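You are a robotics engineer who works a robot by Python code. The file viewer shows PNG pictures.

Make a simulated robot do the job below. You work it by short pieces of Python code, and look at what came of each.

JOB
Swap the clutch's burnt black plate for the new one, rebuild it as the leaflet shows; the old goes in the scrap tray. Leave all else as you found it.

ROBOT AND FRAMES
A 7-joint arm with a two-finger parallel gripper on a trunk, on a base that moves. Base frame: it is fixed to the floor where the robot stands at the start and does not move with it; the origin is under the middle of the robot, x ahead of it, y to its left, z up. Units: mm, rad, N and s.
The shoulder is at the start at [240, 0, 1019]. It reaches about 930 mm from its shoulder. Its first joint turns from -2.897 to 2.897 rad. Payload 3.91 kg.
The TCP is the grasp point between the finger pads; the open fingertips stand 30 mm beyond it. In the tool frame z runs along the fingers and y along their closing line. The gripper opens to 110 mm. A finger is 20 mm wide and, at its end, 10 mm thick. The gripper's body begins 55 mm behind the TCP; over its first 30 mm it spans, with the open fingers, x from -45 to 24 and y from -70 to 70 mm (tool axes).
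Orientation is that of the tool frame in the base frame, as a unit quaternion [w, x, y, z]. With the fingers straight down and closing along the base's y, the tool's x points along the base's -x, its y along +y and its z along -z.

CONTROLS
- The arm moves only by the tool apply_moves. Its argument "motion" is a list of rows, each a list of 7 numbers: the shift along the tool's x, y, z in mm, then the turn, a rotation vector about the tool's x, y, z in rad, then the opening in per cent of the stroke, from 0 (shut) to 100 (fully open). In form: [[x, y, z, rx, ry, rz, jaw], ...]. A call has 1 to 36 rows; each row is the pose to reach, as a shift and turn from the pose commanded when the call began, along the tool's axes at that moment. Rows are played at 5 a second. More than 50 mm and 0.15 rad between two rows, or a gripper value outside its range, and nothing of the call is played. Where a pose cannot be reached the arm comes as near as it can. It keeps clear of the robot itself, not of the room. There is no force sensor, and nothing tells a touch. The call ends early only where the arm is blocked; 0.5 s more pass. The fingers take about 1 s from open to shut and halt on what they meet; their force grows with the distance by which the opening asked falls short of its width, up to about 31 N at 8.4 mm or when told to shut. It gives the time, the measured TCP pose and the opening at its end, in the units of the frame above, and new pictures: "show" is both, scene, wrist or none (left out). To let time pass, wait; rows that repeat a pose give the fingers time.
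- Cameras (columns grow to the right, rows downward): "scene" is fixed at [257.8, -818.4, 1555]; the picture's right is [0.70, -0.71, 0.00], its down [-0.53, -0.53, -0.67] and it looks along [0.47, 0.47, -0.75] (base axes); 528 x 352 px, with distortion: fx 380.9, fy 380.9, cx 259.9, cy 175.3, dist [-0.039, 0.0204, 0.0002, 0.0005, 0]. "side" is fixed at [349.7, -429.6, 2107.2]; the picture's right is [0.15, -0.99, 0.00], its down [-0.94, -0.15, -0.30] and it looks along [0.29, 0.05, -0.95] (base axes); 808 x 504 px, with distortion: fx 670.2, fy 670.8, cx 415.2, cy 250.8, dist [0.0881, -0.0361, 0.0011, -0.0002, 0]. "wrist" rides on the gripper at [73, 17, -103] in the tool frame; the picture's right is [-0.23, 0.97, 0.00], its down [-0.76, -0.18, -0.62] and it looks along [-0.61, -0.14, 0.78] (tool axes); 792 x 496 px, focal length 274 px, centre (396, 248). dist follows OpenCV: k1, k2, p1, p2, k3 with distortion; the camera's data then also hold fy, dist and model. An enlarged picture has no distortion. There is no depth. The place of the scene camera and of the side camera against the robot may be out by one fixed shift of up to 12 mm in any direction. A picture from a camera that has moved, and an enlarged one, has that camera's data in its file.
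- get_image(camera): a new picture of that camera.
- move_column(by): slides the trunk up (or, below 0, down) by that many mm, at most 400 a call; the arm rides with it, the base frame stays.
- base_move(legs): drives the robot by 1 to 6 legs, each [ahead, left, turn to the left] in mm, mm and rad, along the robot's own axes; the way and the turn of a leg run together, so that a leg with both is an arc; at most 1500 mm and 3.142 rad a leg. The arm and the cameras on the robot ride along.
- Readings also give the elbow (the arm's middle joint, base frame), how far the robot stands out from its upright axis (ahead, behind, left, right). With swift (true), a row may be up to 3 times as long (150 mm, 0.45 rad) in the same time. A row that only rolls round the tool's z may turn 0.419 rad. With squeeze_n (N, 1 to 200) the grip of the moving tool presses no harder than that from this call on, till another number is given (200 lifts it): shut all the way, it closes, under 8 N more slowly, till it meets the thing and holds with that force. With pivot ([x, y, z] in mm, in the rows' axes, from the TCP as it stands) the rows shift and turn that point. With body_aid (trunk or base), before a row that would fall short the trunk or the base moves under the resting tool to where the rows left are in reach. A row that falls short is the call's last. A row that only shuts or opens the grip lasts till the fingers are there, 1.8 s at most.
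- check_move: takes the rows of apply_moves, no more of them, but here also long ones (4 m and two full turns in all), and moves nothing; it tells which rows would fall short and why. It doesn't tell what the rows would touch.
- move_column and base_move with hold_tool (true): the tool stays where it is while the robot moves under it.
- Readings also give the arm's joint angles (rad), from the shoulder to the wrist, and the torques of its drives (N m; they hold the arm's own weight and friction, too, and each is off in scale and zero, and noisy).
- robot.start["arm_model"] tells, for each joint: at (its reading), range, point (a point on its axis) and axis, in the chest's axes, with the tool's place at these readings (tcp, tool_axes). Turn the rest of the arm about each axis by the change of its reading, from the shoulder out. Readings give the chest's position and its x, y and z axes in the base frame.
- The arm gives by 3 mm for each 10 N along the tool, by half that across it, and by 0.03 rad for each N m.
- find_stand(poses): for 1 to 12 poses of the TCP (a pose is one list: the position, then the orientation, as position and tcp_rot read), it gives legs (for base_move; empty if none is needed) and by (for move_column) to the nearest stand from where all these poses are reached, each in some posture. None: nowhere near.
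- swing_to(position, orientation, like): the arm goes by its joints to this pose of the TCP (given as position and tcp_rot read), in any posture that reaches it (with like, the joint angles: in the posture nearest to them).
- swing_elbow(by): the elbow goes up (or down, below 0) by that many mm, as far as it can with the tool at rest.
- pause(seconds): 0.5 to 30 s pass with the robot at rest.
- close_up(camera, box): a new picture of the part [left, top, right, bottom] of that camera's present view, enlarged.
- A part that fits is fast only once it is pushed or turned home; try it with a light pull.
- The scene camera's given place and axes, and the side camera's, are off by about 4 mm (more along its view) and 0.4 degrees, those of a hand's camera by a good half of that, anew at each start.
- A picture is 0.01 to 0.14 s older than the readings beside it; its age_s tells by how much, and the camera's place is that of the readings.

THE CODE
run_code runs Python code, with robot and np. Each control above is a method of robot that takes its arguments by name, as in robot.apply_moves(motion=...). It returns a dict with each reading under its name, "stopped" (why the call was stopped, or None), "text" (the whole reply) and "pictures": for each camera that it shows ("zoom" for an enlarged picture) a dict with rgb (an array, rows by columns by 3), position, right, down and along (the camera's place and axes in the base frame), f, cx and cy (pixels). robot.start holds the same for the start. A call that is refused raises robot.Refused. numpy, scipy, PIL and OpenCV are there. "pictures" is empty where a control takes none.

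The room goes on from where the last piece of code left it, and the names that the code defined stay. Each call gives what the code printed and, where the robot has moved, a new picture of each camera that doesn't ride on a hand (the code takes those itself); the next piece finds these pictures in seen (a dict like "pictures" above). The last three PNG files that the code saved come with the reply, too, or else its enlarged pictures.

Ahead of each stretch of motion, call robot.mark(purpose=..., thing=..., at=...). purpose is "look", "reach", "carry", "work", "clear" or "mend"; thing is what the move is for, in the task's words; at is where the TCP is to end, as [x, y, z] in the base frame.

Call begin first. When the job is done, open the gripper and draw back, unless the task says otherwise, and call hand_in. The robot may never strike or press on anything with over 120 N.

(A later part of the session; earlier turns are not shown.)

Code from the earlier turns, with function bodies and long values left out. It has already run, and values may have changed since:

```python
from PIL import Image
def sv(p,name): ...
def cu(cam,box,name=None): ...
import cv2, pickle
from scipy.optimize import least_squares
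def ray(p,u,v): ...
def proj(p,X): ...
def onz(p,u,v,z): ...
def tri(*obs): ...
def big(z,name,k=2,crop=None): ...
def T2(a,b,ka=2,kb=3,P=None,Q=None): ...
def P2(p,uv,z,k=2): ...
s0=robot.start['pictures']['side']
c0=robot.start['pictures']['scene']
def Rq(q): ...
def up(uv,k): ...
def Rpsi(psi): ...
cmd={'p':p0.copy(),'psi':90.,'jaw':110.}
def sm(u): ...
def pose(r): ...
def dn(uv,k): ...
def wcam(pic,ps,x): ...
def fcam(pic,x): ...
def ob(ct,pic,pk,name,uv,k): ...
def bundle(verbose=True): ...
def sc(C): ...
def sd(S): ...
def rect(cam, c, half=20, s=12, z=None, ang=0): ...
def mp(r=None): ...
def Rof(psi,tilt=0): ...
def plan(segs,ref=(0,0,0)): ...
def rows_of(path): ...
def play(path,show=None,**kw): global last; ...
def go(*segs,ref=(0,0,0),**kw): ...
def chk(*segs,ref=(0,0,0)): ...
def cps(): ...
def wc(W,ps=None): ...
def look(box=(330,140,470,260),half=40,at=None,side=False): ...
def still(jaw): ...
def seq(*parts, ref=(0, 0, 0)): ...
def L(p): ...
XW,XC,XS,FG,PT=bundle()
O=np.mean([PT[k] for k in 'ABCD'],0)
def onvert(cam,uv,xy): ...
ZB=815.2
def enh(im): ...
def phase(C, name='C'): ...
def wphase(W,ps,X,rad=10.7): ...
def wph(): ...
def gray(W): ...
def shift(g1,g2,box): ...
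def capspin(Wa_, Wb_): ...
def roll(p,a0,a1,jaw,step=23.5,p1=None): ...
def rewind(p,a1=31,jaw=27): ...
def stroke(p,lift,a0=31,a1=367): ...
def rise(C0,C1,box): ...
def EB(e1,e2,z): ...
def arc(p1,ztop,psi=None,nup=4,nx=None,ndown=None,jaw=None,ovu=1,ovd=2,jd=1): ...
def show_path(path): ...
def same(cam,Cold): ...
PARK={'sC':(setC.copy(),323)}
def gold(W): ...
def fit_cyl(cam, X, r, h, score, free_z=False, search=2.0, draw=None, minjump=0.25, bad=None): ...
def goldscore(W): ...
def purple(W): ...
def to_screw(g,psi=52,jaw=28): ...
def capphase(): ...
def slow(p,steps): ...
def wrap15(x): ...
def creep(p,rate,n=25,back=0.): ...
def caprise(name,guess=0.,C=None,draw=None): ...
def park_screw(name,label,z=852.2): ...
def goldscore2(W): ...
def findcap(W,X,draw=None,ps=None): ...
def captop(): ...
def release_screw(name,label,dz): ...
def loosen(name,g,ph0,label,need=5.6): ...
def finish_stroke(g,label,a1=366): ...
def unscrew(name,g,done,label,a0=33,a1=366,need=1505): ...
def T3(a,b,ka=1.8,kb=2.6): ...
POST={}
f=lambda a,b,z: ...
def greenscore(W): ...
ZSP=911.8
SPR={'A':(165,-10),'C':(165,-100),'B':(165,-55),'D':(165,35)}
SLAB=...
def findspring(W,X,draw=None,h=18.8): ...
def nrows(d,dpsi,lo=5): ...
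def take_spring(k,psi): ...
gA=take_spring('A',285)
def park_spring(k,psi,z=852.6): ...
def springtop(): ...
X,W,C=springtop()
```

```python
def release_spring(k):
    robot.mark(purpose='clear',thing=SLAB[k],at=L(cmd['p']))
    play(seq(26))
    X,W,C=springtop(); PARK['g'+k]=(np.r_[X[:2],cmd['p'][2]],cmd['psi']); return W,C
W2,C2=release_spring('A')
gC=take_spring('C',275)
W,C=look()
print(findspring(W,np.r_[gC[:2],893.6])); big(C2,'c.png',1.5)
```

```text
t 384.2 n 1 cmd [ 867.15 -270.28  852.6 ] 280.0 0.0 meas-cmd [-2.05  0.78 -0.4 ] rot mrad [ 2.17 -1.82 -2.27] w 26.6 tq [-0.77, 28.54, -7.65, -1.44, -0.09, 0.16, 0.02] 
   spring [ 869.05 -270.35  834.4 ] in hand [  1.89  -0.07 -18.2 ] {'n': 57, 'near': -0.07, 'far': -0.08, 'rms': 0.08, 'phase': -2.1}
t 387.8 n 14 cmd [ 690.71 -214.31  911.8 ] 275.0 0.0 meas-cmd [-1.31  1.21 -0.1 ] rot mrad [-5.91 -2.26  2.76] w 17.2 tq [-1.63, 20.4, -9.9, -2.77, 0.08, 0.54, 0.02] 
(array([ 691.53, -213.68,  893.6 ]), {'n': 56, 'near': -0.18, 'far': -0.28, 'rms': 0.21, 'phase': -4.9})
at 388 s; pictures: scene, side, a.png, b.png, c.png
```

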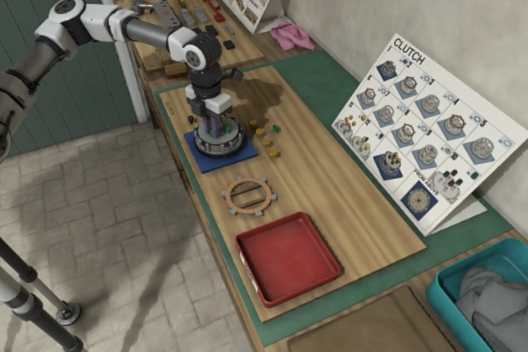

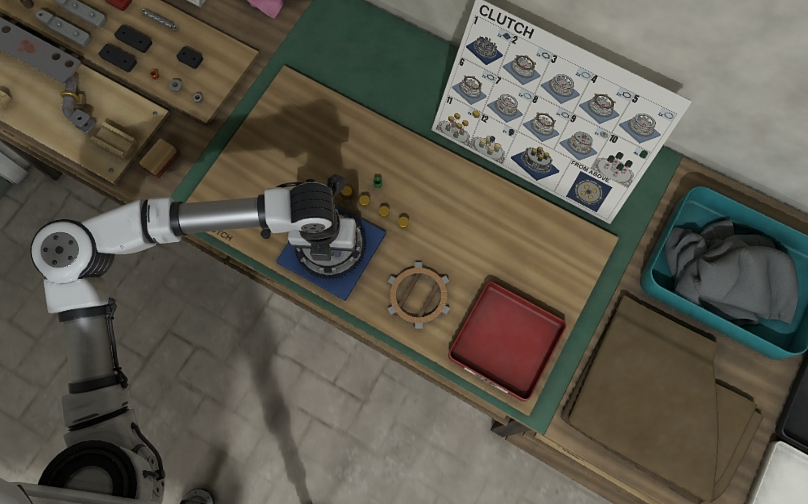

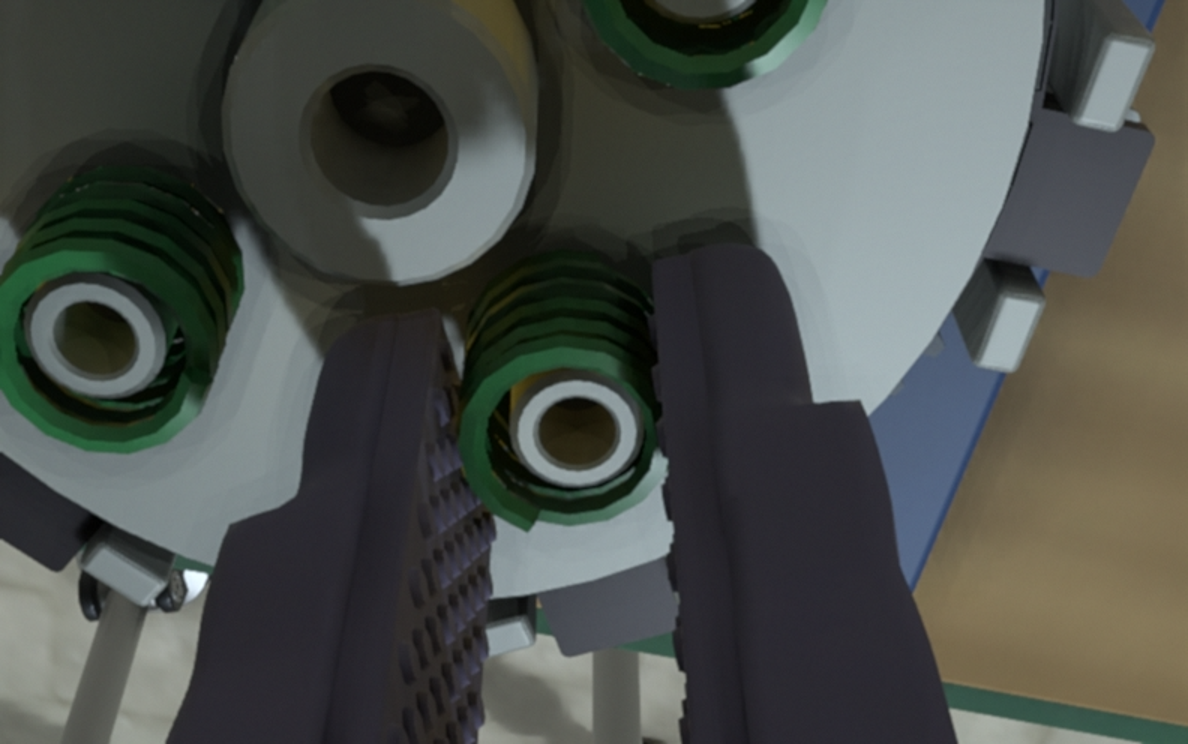

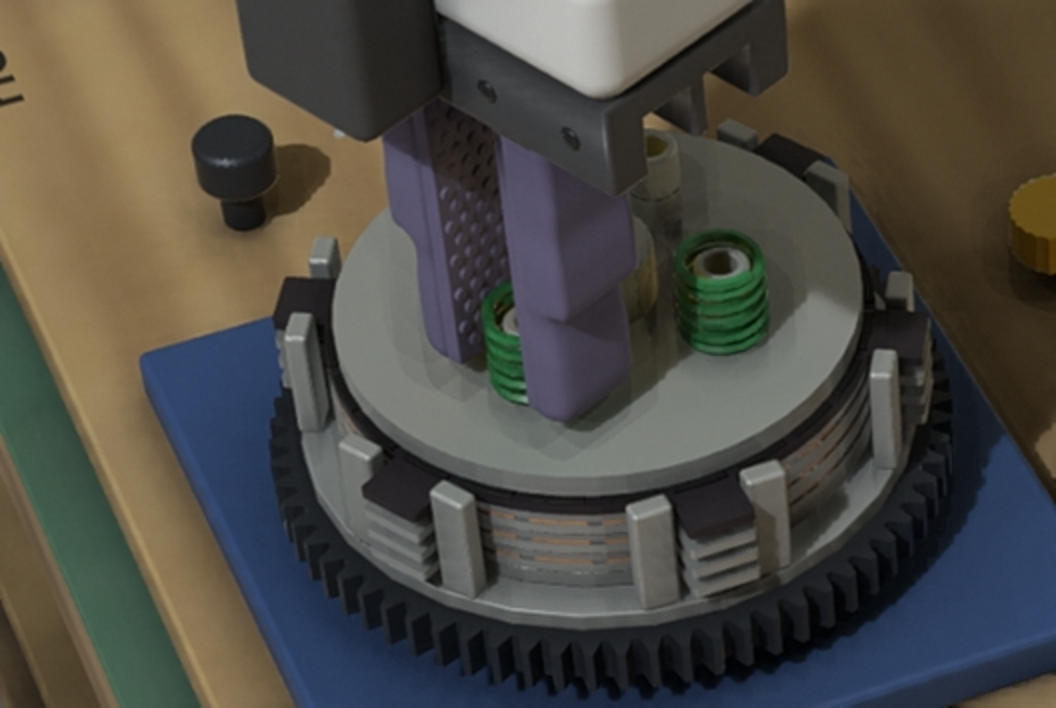

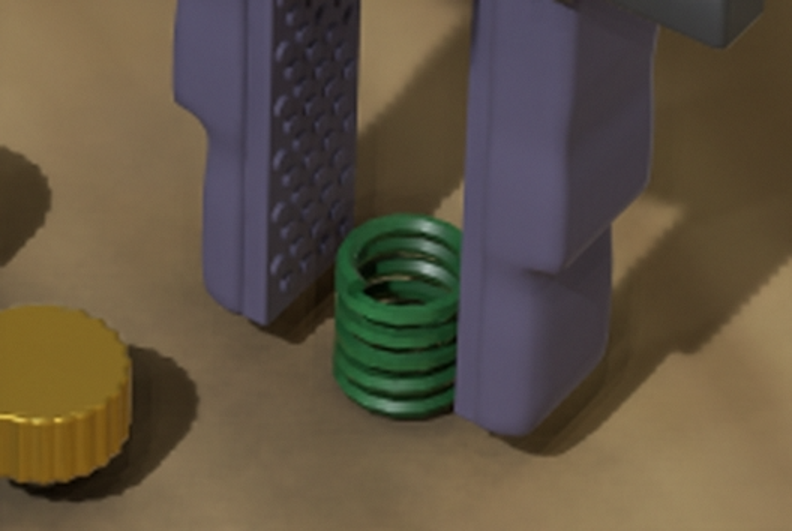

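```python
X0=np.r_[PARK['gA'][0][:2],832]
c=proj(sc(c0),X0)[0]; C=cu('scene',[int(c[0]-12),int(c[1]-7),int(c[0]+12),int(c[1]+9)])
c=proj(sd(s0),X0)[0]; S=cu('side',[int(c[0]-16),int(c[1]-9),int(c[0]+16),int(c[1]+11)])
for h in (15,16,17,18,19):
    X1=np.r_[X0[:2],ZB+h]
    Xs,i1=fit_cyl(sd(S),X1,8.8,h,greenscore(S),draw='a.png',search=3)
    Xc,i2=fit_cyl(sc(C),X1,8.8,h,greenscore(C),draw='b.png',search=3)
    X,e=tri((sd(S),*proj(sd(S),Xs)[0]),(sc(C),*proj(sc(C),Xc)[0])); print(h,X,e,i1,i2)
c=proj(sc(c0),np.r_[POST['A'][:2],880])[0]; C3=cu('scene',[int(c[0]-12),int(c[1]-8),int(c[0]+12),int(c[1]+8)]); big(C3,'c.png',1.5)
```

```text
15 [ 866.16 -270.18  831.86] [0.07, 0.07] {'n': 100, 'near': 0.81, 'far': 0.11, 'rms': 0.23, 'phase': -4.5} {'n': 74, 'near': 0.41, 'far': -0.0, 'rms': 0.05, 'phase': 2.7}
16 [ 865.9  -270.31  831.98] [0.15, 0.15] {'n': 104, 'near': 0.23, 'far': 0.32, 'rms': 0.26, 'phase': 6.8} {'n': 86, 'near': 0.46, 'far': 0.06, 'rms': 0.13, 'phase': 5.0}
17 [ 866.17 -270.12  831.75] [0.06, 0.06] {'n': 104, 'near': 0.14, 'far': 0.11, 'rms': 0.11, 'phase': 1.4} {'n': 106, 'near': 0.0, 'far': 0.04, 'rms': 0.09, 'phase': 4.9}
18 [ 866.33 -270.07  831.89] [0.08, 0.08] {'n': 104, 'near': -0.05, 'far': -0.06, 'rms': 0.08, 'phase': 2.5} {'n': 106, 'near': -0.49, 'far': -0.19, 'rms': 0.33, 'phase': -1.7}
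19 [ 865.68 -270.35  834.03] [0.17, 0.17] {'n': 104, 'near': -0.26, 'far': -0.17, 'rms': 0.21, 'phase': 1.9} {'n': 58, 'near': -0.05, 'far': -0.86, 'rms': 0.16, 'phase': 1.3}
at 388 s; pictures: a.png, b.png, c.png
```

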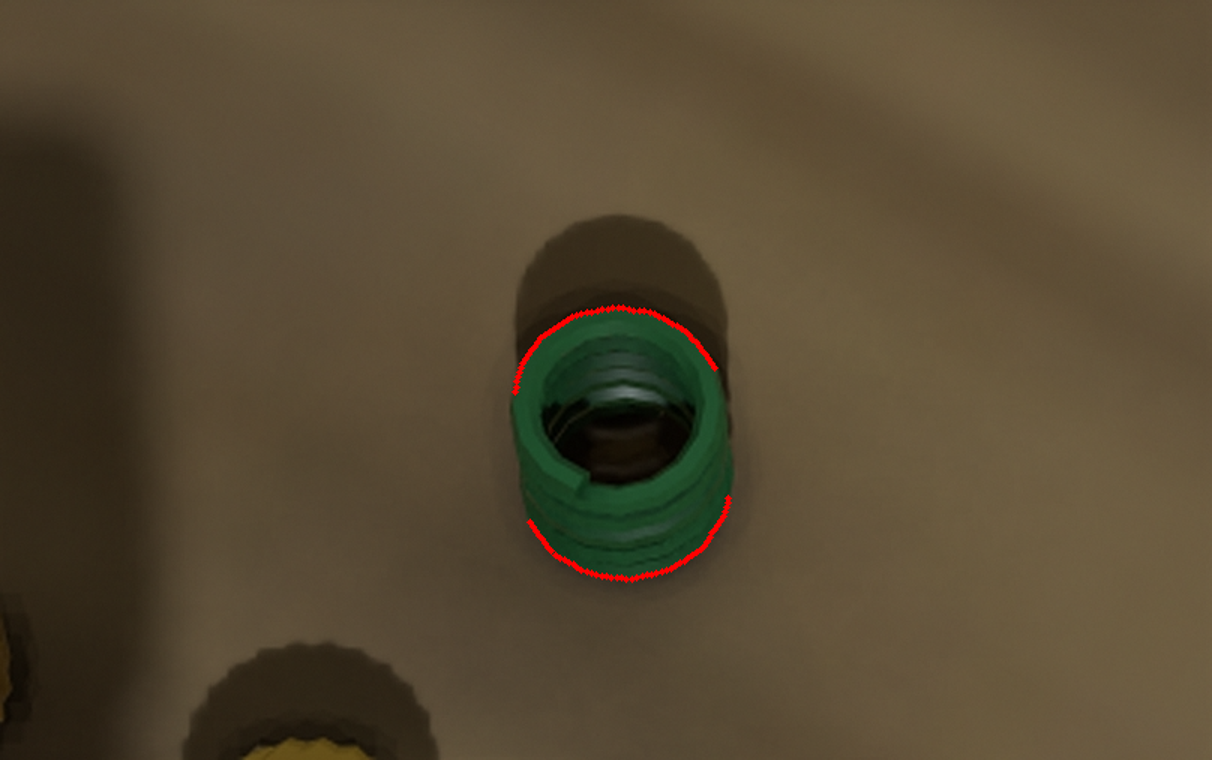

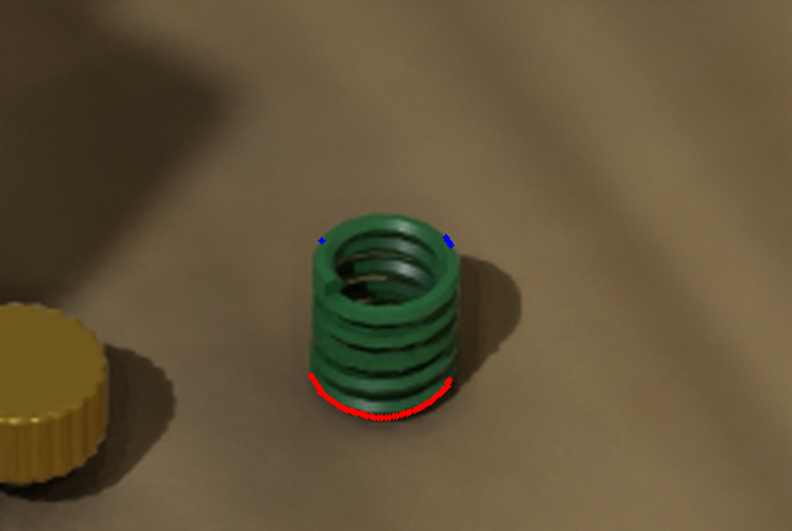

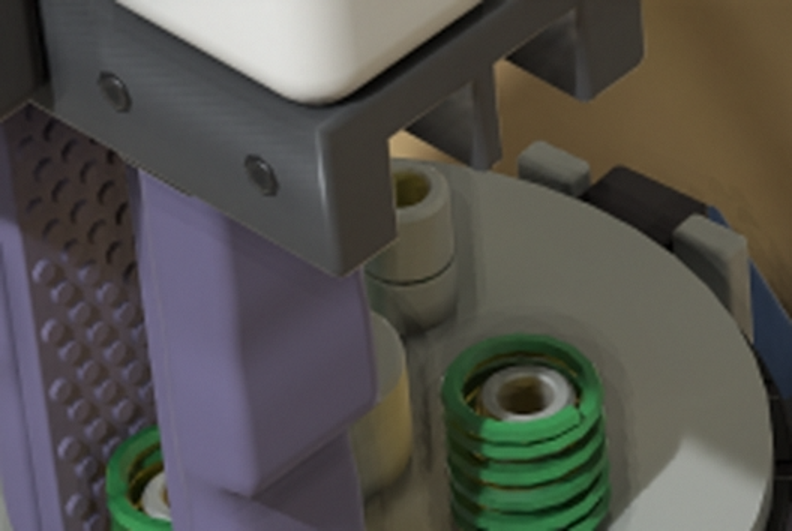

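```python
PARK['gA']=(np.array([867.2,-269.8,850.0]),280)
def findspring(W,X,draw=None,h=17.0): return fit_cyl(wc(W),X,8.8,h,greenscore(W),draw=draw,bad=purple(W))
park_spring('C',250,z=850.0)
X,W,C=springtop()
W2,C2=release_spring('C')
print('sink',rise(C,C2,(215,130,260,200)) if False else '')
big(C,'b.png',1.5); big(C2,'c.png',1.5)
```

```text
t 390.9 n 14 cmd [ 835.32 -354.46  850.  ] 250.0 0.0 meas-cmd [0.38 0.76 0.6 ] rot mrad [-1.28  4.29  3.31] w 17.2 tq [-1.28, 29.09, -6.95, -0.93, -0.06, 0.05, -0.02] 
   spring [ 836.93 -354.56  831.8 ] in hand [  1.61  -0.1  -18.2 ] {'n': 83, 'near': -0.16, 'far': -0.08, 'rms': 0.26, 'phase': -7.4}
t 391.9 n 1 cmd [ 835.32 -354.46  850.  ] 250.0 0.0 meas-cmd [0.38 0.86 0.6 ] rot mrad [-1.28  4.29  3.31] w 26.2 tq [-0.73, 29.26, -7.02, -1.21, -0.1, 0.16, 0.01] 
   spring [ 836.94 -354.6   831.8 ] in hand [  1.61  -0.14 -18.2 ] {'n': 94, 'near': -0.09, 'far': 0.0, 'rms': 0.2, 'phase': 6.7}
sink
at 392 s; pictures: scene, side, a.png, b.png, c.png
```

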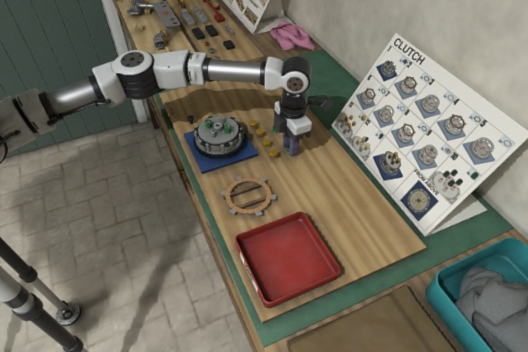

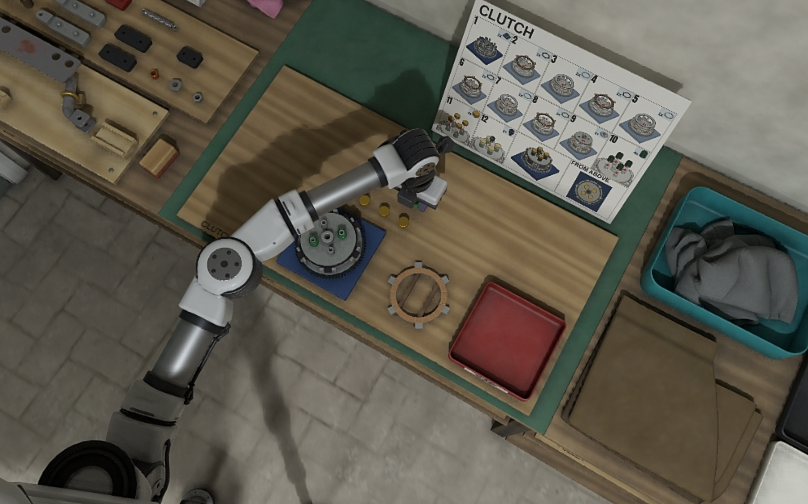

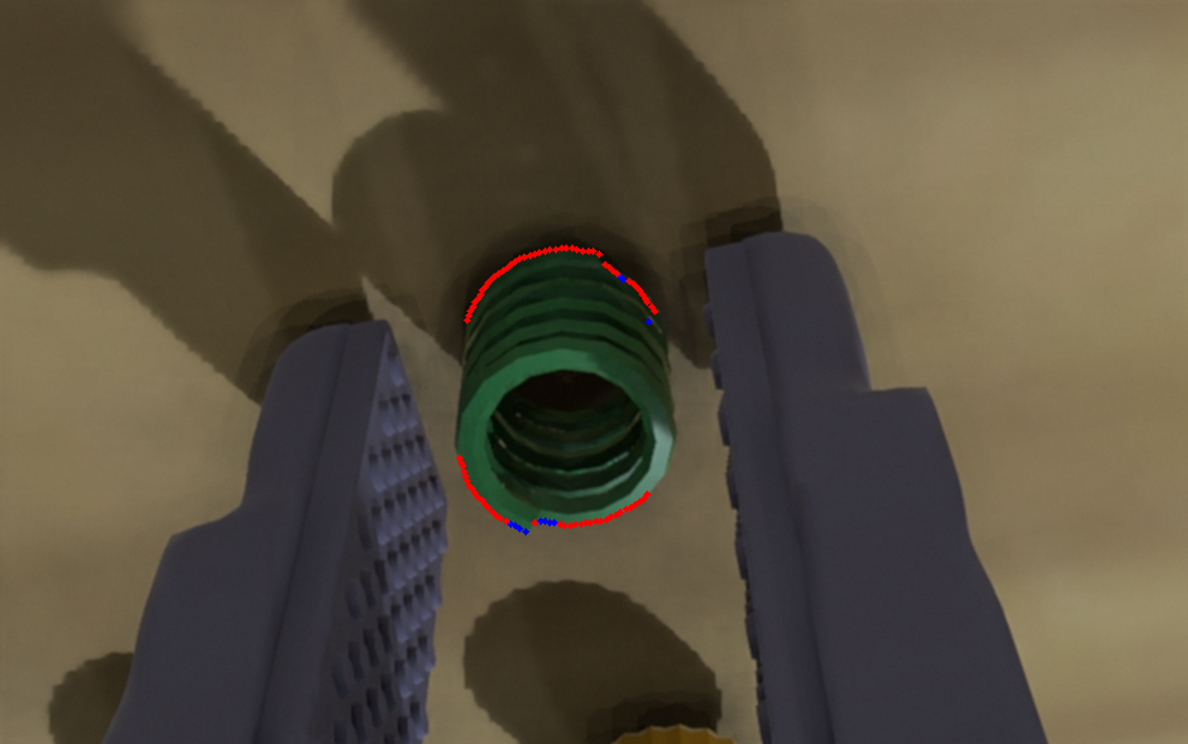

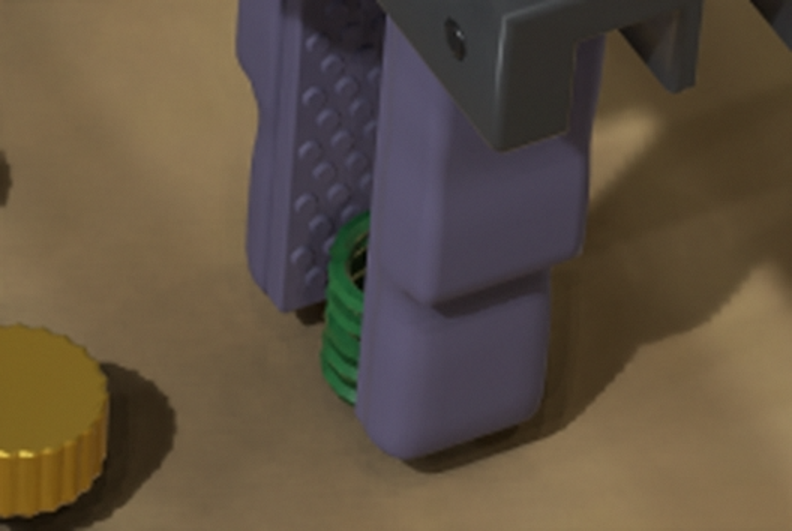

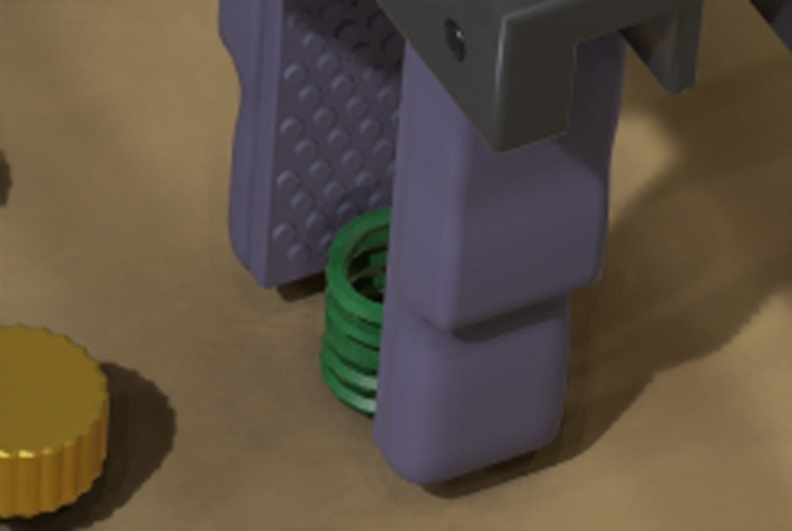

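```python
gB=take_spring('B',220)
W=cu('wrist',[330,140,470,260]); print(findspring(W,np.r_[gB[:2],893.6]))
assert 15<last['gripper_width']<18.5
park_spring('B',220,z=850.0)
W2,C2=release_spring('B')
gD=take_spring('D',204)
W,C=look()
print(findspring(W,np.r_[gD[:2],893.6])); big(C2,'c.png',1.5)
```

```text
t 395.4 n 13 cmd [ 727.82 -228.18  911.8 ] 220.0 0.0 meas-cmd [-0.52  1.48  0.8 ] rot mrad [-1.69 -3.62 -2.76] w 17.0 tq [-1.24, 22.04, -10.27, -2.07, -0.03, 0.38, 0.01] 
(array([ 728.04, -228.43,  893.6 ]), {'n': 88, 'near': 0.15, 'far': 0.13, 'rms': 0.15, 'phase': 1.2})
t 398.1 n 12 cmd [ 851.24 -312.37  850.  ] 220.0 0.0 meas-cmd [-0.24  0.67 -0.5 ] rot mrad [-1.69 -3.62 -2.76] w 17.0 tq [-0.11, 27.83, -7.0, -1.21, -0.07, 0.01, 0.07] 
t 398.8 n 1 cmd [ 851.24 -312.37  850.  ] 220.0 0.0 meas-cmd [-0.24  0.67 -0.6 ] rot mrad [ 0.12 -4.47 -2.76] w 26.1 tq [-0.84, 28.61, -7.53, -0.8, -0.11, 0.13, 0.02] 
   spring [ 851.47 -312.67  831.8 ] in hand [  0.23  -0.3  -18.2 ] {'n': 104, 'near': 0.11, 'far': 0.09, 'rms': 0.11, 'phase': 3.9}
t 402.5 n 14 cmd [ 704.56 -177.23  911.8 ] 204.0 0.0 meas-cmd [0.74 0.43 0.6 ] rot mrad [ 0.    0.   -1.34] w 17.3 tq [-0.53, 20.64, -9.78, -1.64, -0.13, 0.11, 0.01] 
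(array([ 704.65, -177.51,  893.6 ]), {'n': 94, 'near': -0.04, 'far': -0.06, 'rms': 0.08, 'phase': 4.9})
at 403 s; pictures: scene, side, a.png, b.png, c.png
```

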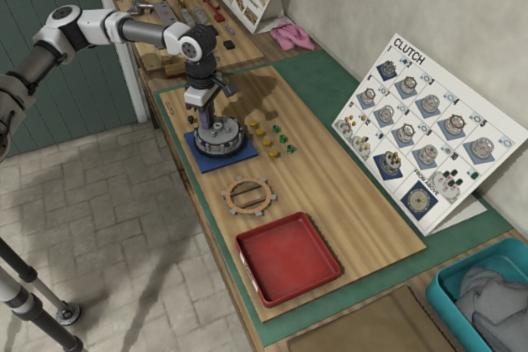

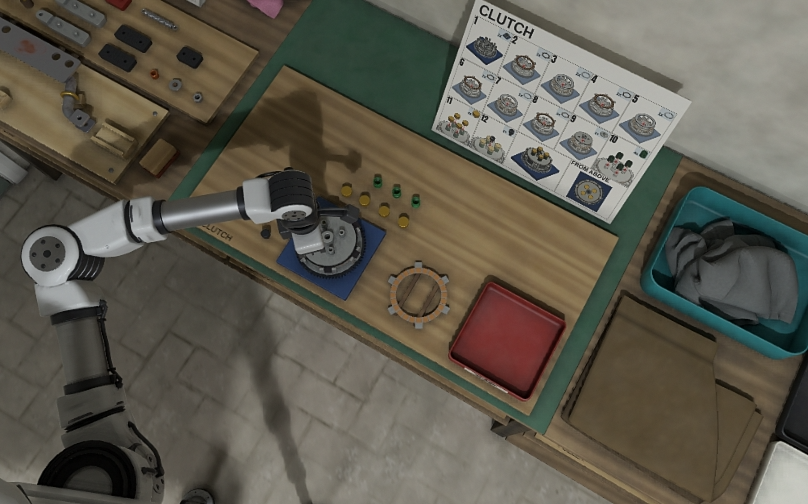

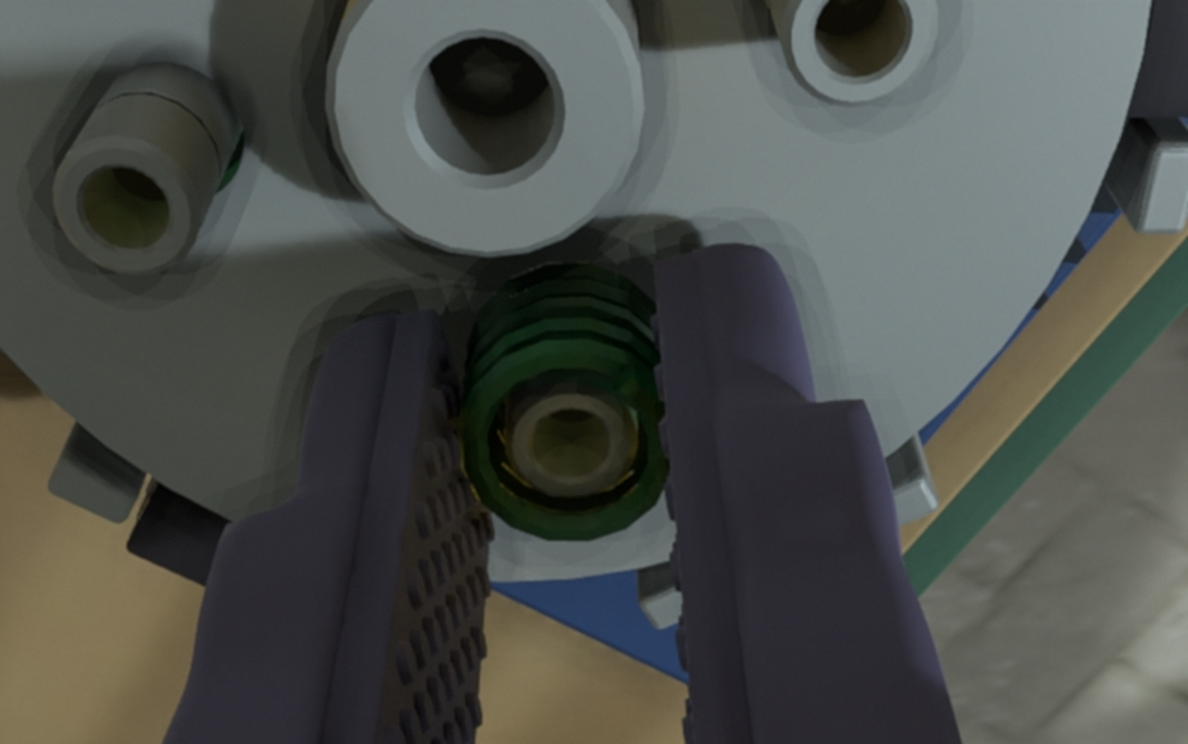

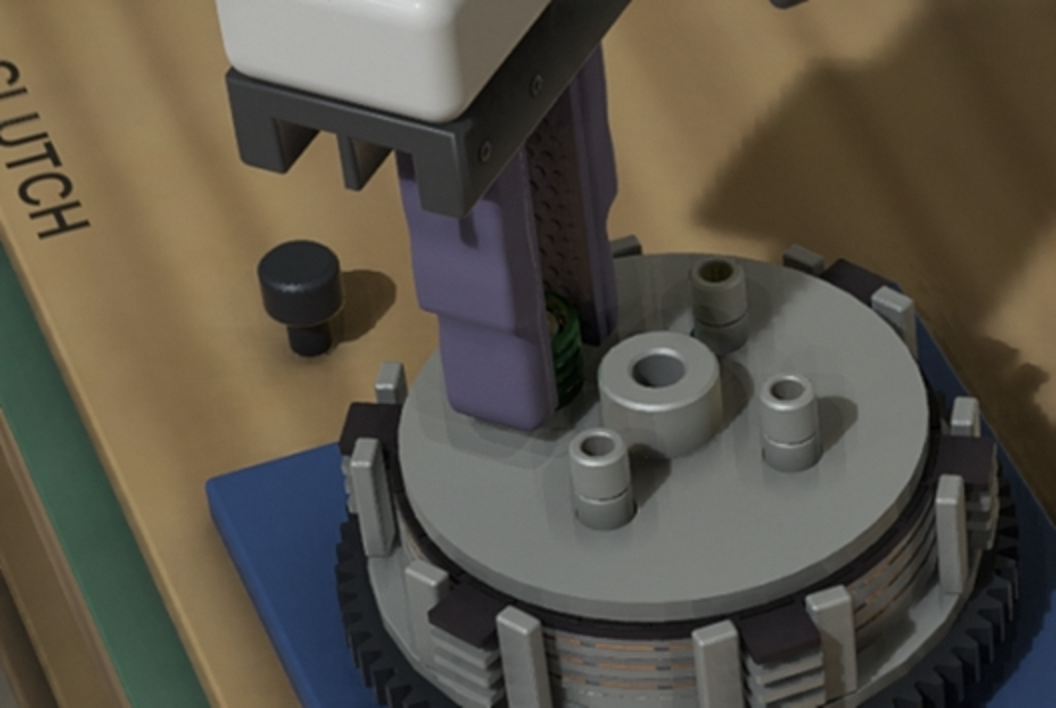

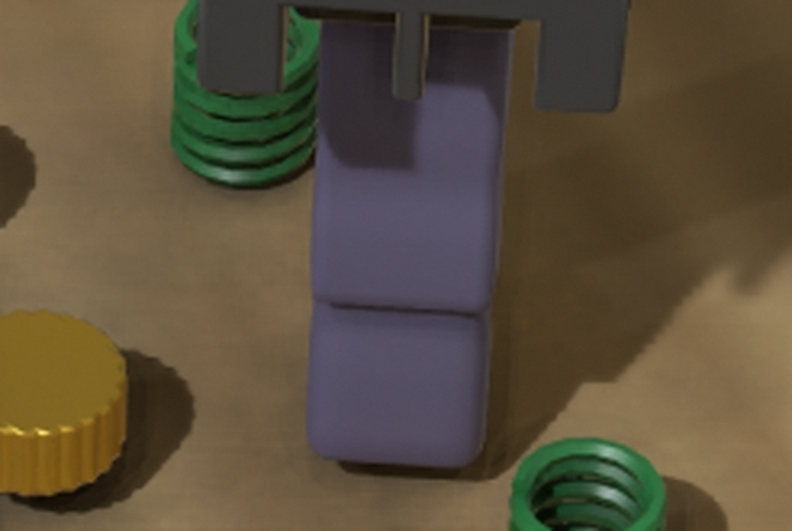

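```python
park_spring('D',182,z=850.0)
W2,C2=release_spring('D')
c=proj(sc(c0),np.r_[O[:2],872])[0]
C1=cu('scene',[int(c[0]-33),int(c[1]-20),int(c[0]+33),int(c[1]+24)]); big(C1,'b.png',2.2)
c=proj(sd(s0),np.r_[O[:2],872])[0]
S1=cu('side',[int(c[0]-62),int(c[1]-39),int(c[0]+62),int(c[1]+39)]); big(S1,'c.png',1.5)
W=robot.get_image(camera='wrist')['pictures']['wrist']; big(W,'a.png',1.2)
```

```text
t 405.7 n 14 cmd [ 883.07 -228.19  850.  ] 182.0 0.0 meas-cmd [-1.97  0.99  1.  ] rot mrad [ 1.44 -1.39  1.86] w 17.3 tq [-0.14, 28.03, -7.95, -0.89, -0.1, 0.17, 0.08] 
t 406.5 n 1 cmd [ 883.07 -228.19  850.  ] 182.0 0.0 meas-cmd [-2.07  0.69  0.8 ] rot mrad [ 1.44 -1.39  1.86] w 26.6 tq [-0.75, 28.72, -7.86, -0.61, -0.12, 0.17, 0.02] 
   spring [ 883.13 -228.71  831.8 ] in hand [  0.06  -0.52 -18.2 ] {'n': 104, 'near': 0.05, 'far': 0.05, 'rms': 0.05, 'phase': 1.4}
at 407 s; pictures: scene, side, b.png, c.png, a.png
```

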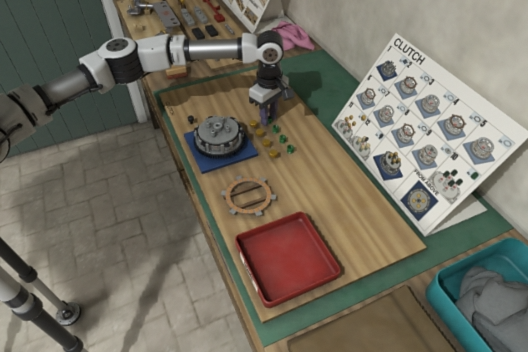

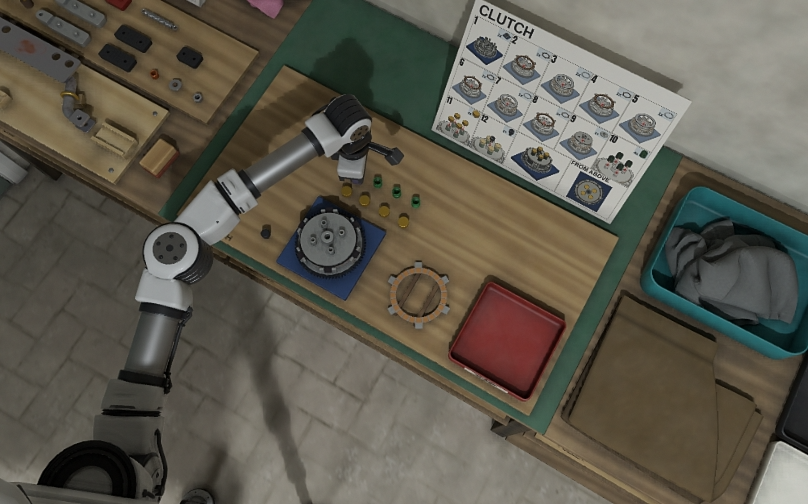

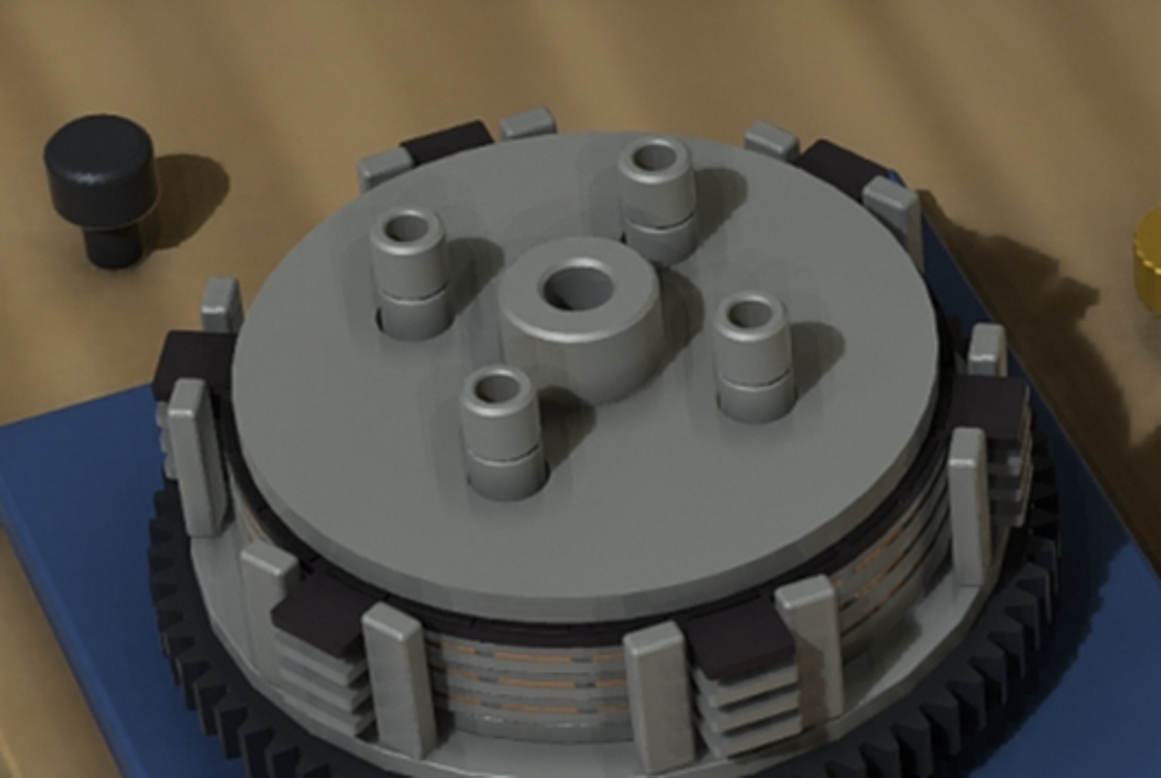

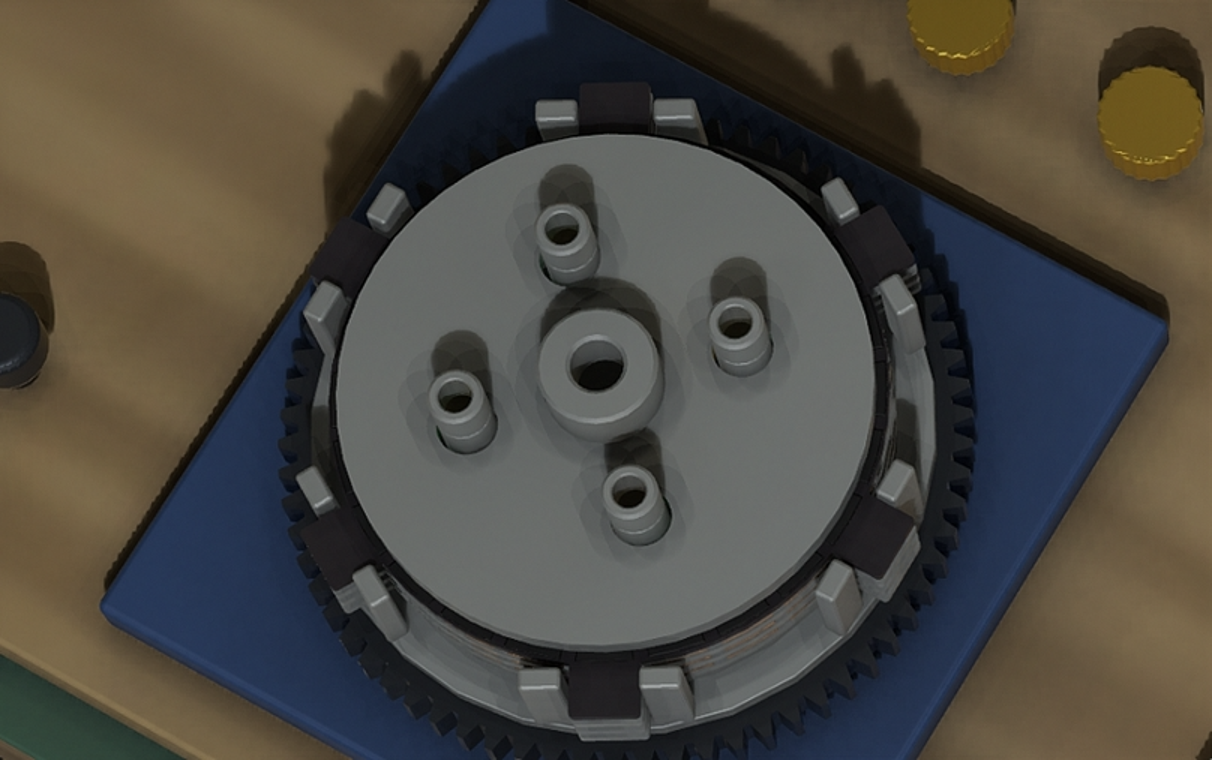

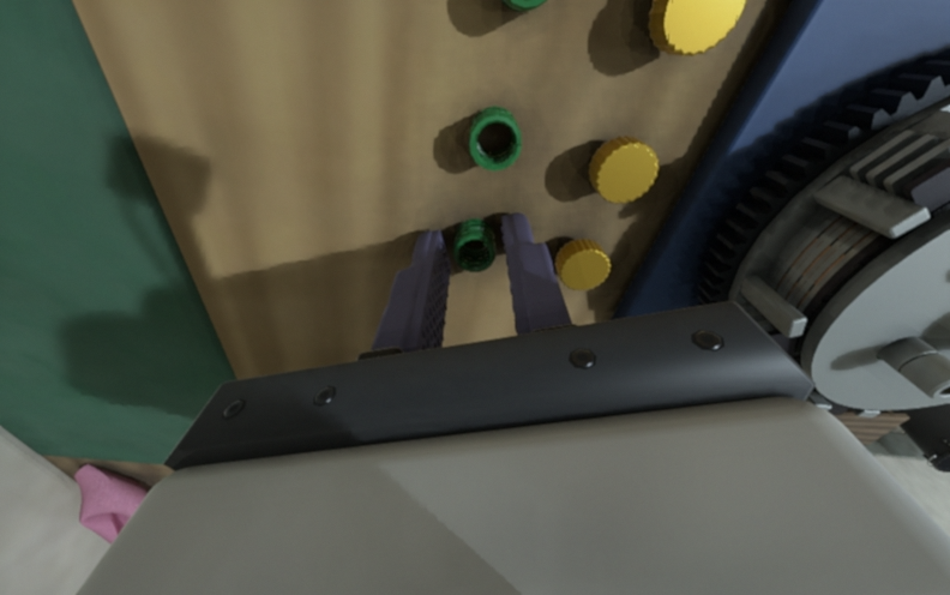

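```python
def gray(cam): return cv2.GaussianBlur(cam['rgb'].astype(np.float32).mean(2),(0,0),0.7)
def ring_edges(cam,X,r,ths,search=2.0,sign=-1,img=None,ming=1.0):
    # edge points of a level circle; sign -1: bright inside
    img=gray(cam) if img is None else img
    th=np.radians(ths); u=np.stack([np.cos(th),np.sin(th),0*th],1); rr=np.arange(-search,search,0.04)
    P=np.array(X)+u[:,None,:]*(r+rr)[None,:,None]
    uv=proj(cam,P.reshape(-1,3)).reshape(len(th),-1,2).astype(np.float32)
    S=cv2.remap(img,uv[...,0],uv[...,1],cv2.INTER_LINEAR,borderValue=np.nan)
    g=np.nan_to_num(cv2.GaussianBlur(sign*np.gradient(S,axis=1),(0,0),sigmaX=2,sigmaY=0.01))/0.04
    j=g.argmax(1); i=np.arange(len(th)); ok=(j>2)&(j<len(rr)-3)&(g[i,j]>ming)
    return uv[i,j][ok],np.array(ths)[ok]
def fit_circ(obs,X,r,free_z=True,free_r=True,fs=0.15):
    R_=[]
    for cam,E in obs:
        rs=[ray(cam,*e) for e in E]; R_.append((rs[0][0],np.array([d for _,d in rs])))
    def res(x):
        z=x[2] if free_z else X[2]; rr=x[3] if free_r else r
        return np.concatenate([np.linalg.norm((o+D*((z-o[2])/D[:,2])[:,None])[:,:2]-x[:2],axis=1)-rr for o,D in R_])
    s=least_squares(res,np.r_[X,r],loss='cauchy',f_scale=fs); e=res(s.x)
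    x=s.x.copy()
    if not free_z: x[2]=X[2]
    if not free_r: x[3]=r
    return x,round(float(np.median(np.abs(e))),3),len(e)
def drawpts(cam,Es,name,k=1.5):
    im=np.array(Image.fromarray(cam['rgb']).resize((int(cam['rgb'].shape[1]*k),int(cam['rgb'].shape[0]*k)),Image.BICUBIC))
    for E in Es:
        for q in np.atleast_2d(E): cv2.circle(im,(int(round((q[0]+.5)*k-.5)),int(round((q[1]+.5)*k-.5))),1,(255,0,0),-1)
    Image.fromarray(im).save(name)
cs,cc=sd(S1),sc(C1)
x=np.array([715.9,-202.75,875.5,53.])
for it in range(3):
    Es,_=ring_edges(cs,x[:3],x[3],np.arange(-60,130,2.),search=1.5)
    Ec,_=ring_edges(cc,x[:3],x[3],np.arange(-35,145,2.),search=1.8)
    x,m,n=fit_circ([(cs,Es),(cc,Ec)],x[:3],x[3]); print(x,m,n)
PLATE=x.copy()
y=np.array([715.9,-202.75,888.9,5.3])
for it in range(3):
    Es2,_=ring_edges(cs,y[:3],y[3],np.arange(0,360,6.),search=0.9,sign=1)
    Ec2,_=ring_edges(cc,y[:3],y[3],np.arange(0,360,6.),search=0.9,sign=1)
    y,m,n=fit_circ([(cs,Es2),(cc,Ec2)],y[:3],y[3]); print(y,m,n)
drawpts(cs,[Es,Es2],'a.png'); drawpts(cc,[Ec,Ec2],'b.png',2)
c=proj(sd(s0),np.r_[POST['A'][:2],880])[0]; cu('side',[int(c[0]-10),int(c[1]-6),int(c[0]+10),int(c[1]+7)],'c.png');
```

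```text
[ 715.88 -202.7   874.95   52.94] 0.063 179
[ 715.89 -202.69  874.89   52.95] 0.063 177
[ 715.89 -202.69  874.89   52.95] 0.059 179
[ 715.83 -202.75  888.24    5.26] 0.037 110
[ 715.84 -202.73  888.22    5.25] 0.051 120
[ 715.83 -202.74  888.24    5.25] 0.047 120
at 407 s; pictures: a.png, b.png, c.png
```

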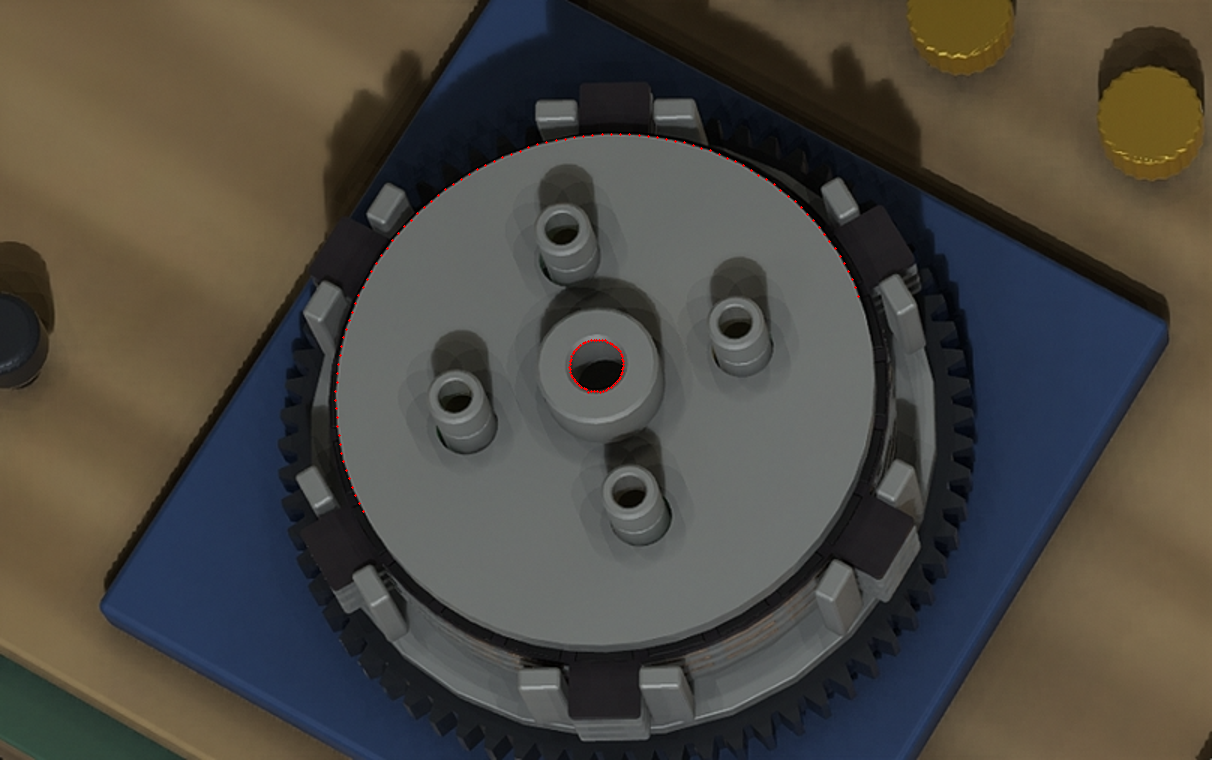

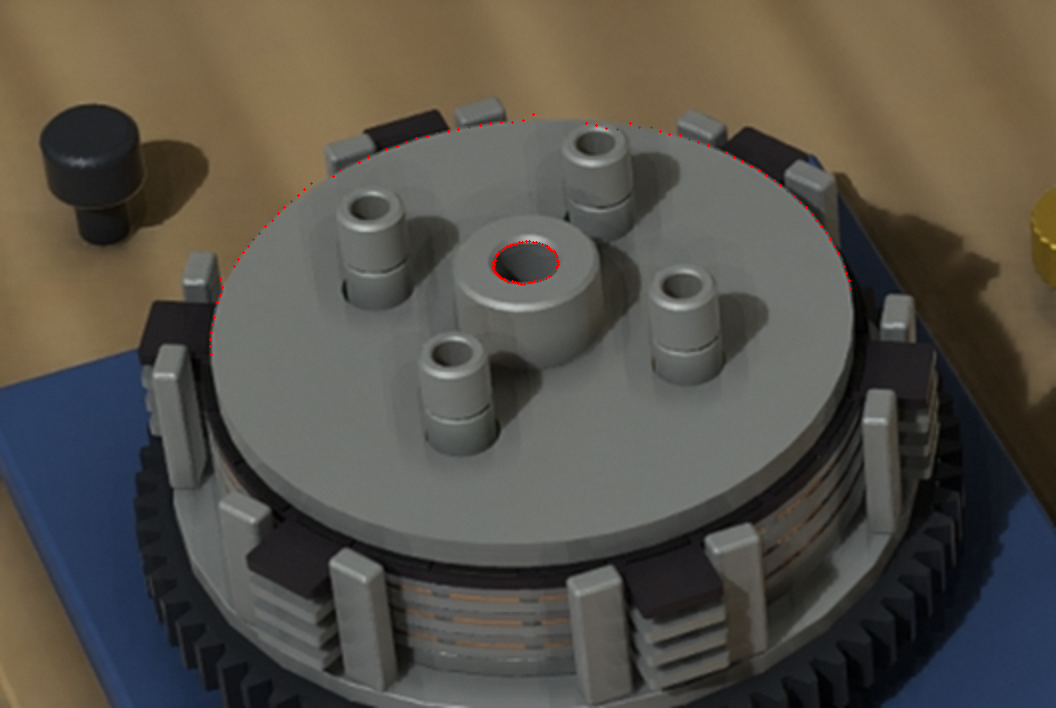

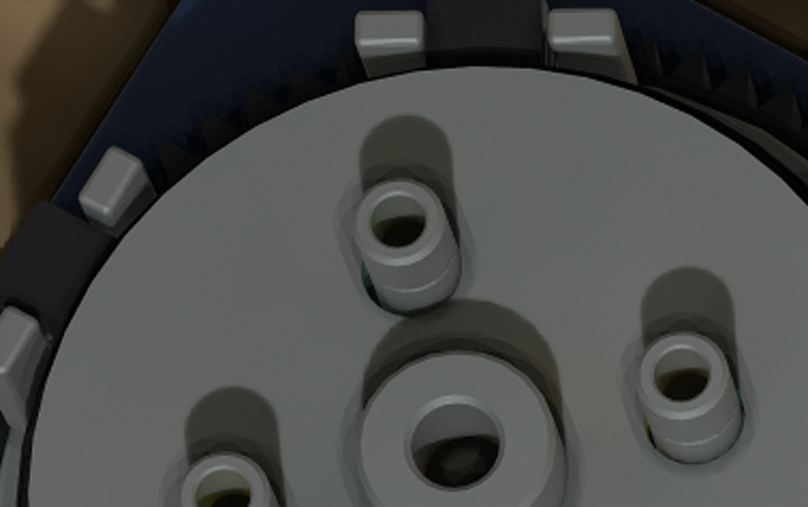

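```python
PSI=159.3
gPl=np.array([716.2,-202.65,908.6])
robot.mark(purpose='reach',thing='pressure plate',at=L(gPl))
nx=nrows(np.linalg.norm((gPl-cmd['p'])[:2]),PSI-cmd['psi'])
play(plan(arc(gPl,945,psi=PSI,nx=nx,ndown=5,ovd=2,jaw=33,jd=1)))
W,C=look(box=(300,110,500,270))
def bosshole(W,X,draw=None):
    cam=wc(W); y=np.r_[X,5.25]
    for it in range(3):
        E,_=ring_edges(cam,y[:3],y[3],np.arange(0,360,6.),search=1.6 if it==0 else 0.8,sign=1)
        y,m,n=fit_circ([(cam,E)],y[:3],y[3],free_z=False)
    if draw: drawpts(cam,[E],draw)
    return y,m,n
print(bosshole(W,np.r_[gPl[:2],888.24],'a.png'))
```

```text
t 409.5 n 13 cmd [ 716.2  -202.65  908.6 ] 159.3 0.0 meas-cmd [-0.9  -0.05  0.3 ] rot mrad [ 0.63 -4.43  3.09] w 33.7 tq [-0.52, 20.65, -10.12, -1.01, -0.01, 0.03, -0.04] 
(array([ 717.18, -202.35,  888.24,    5.27]), 0.008, 57)
at 410 s; pictures: scene, side, b.png, a.png
```

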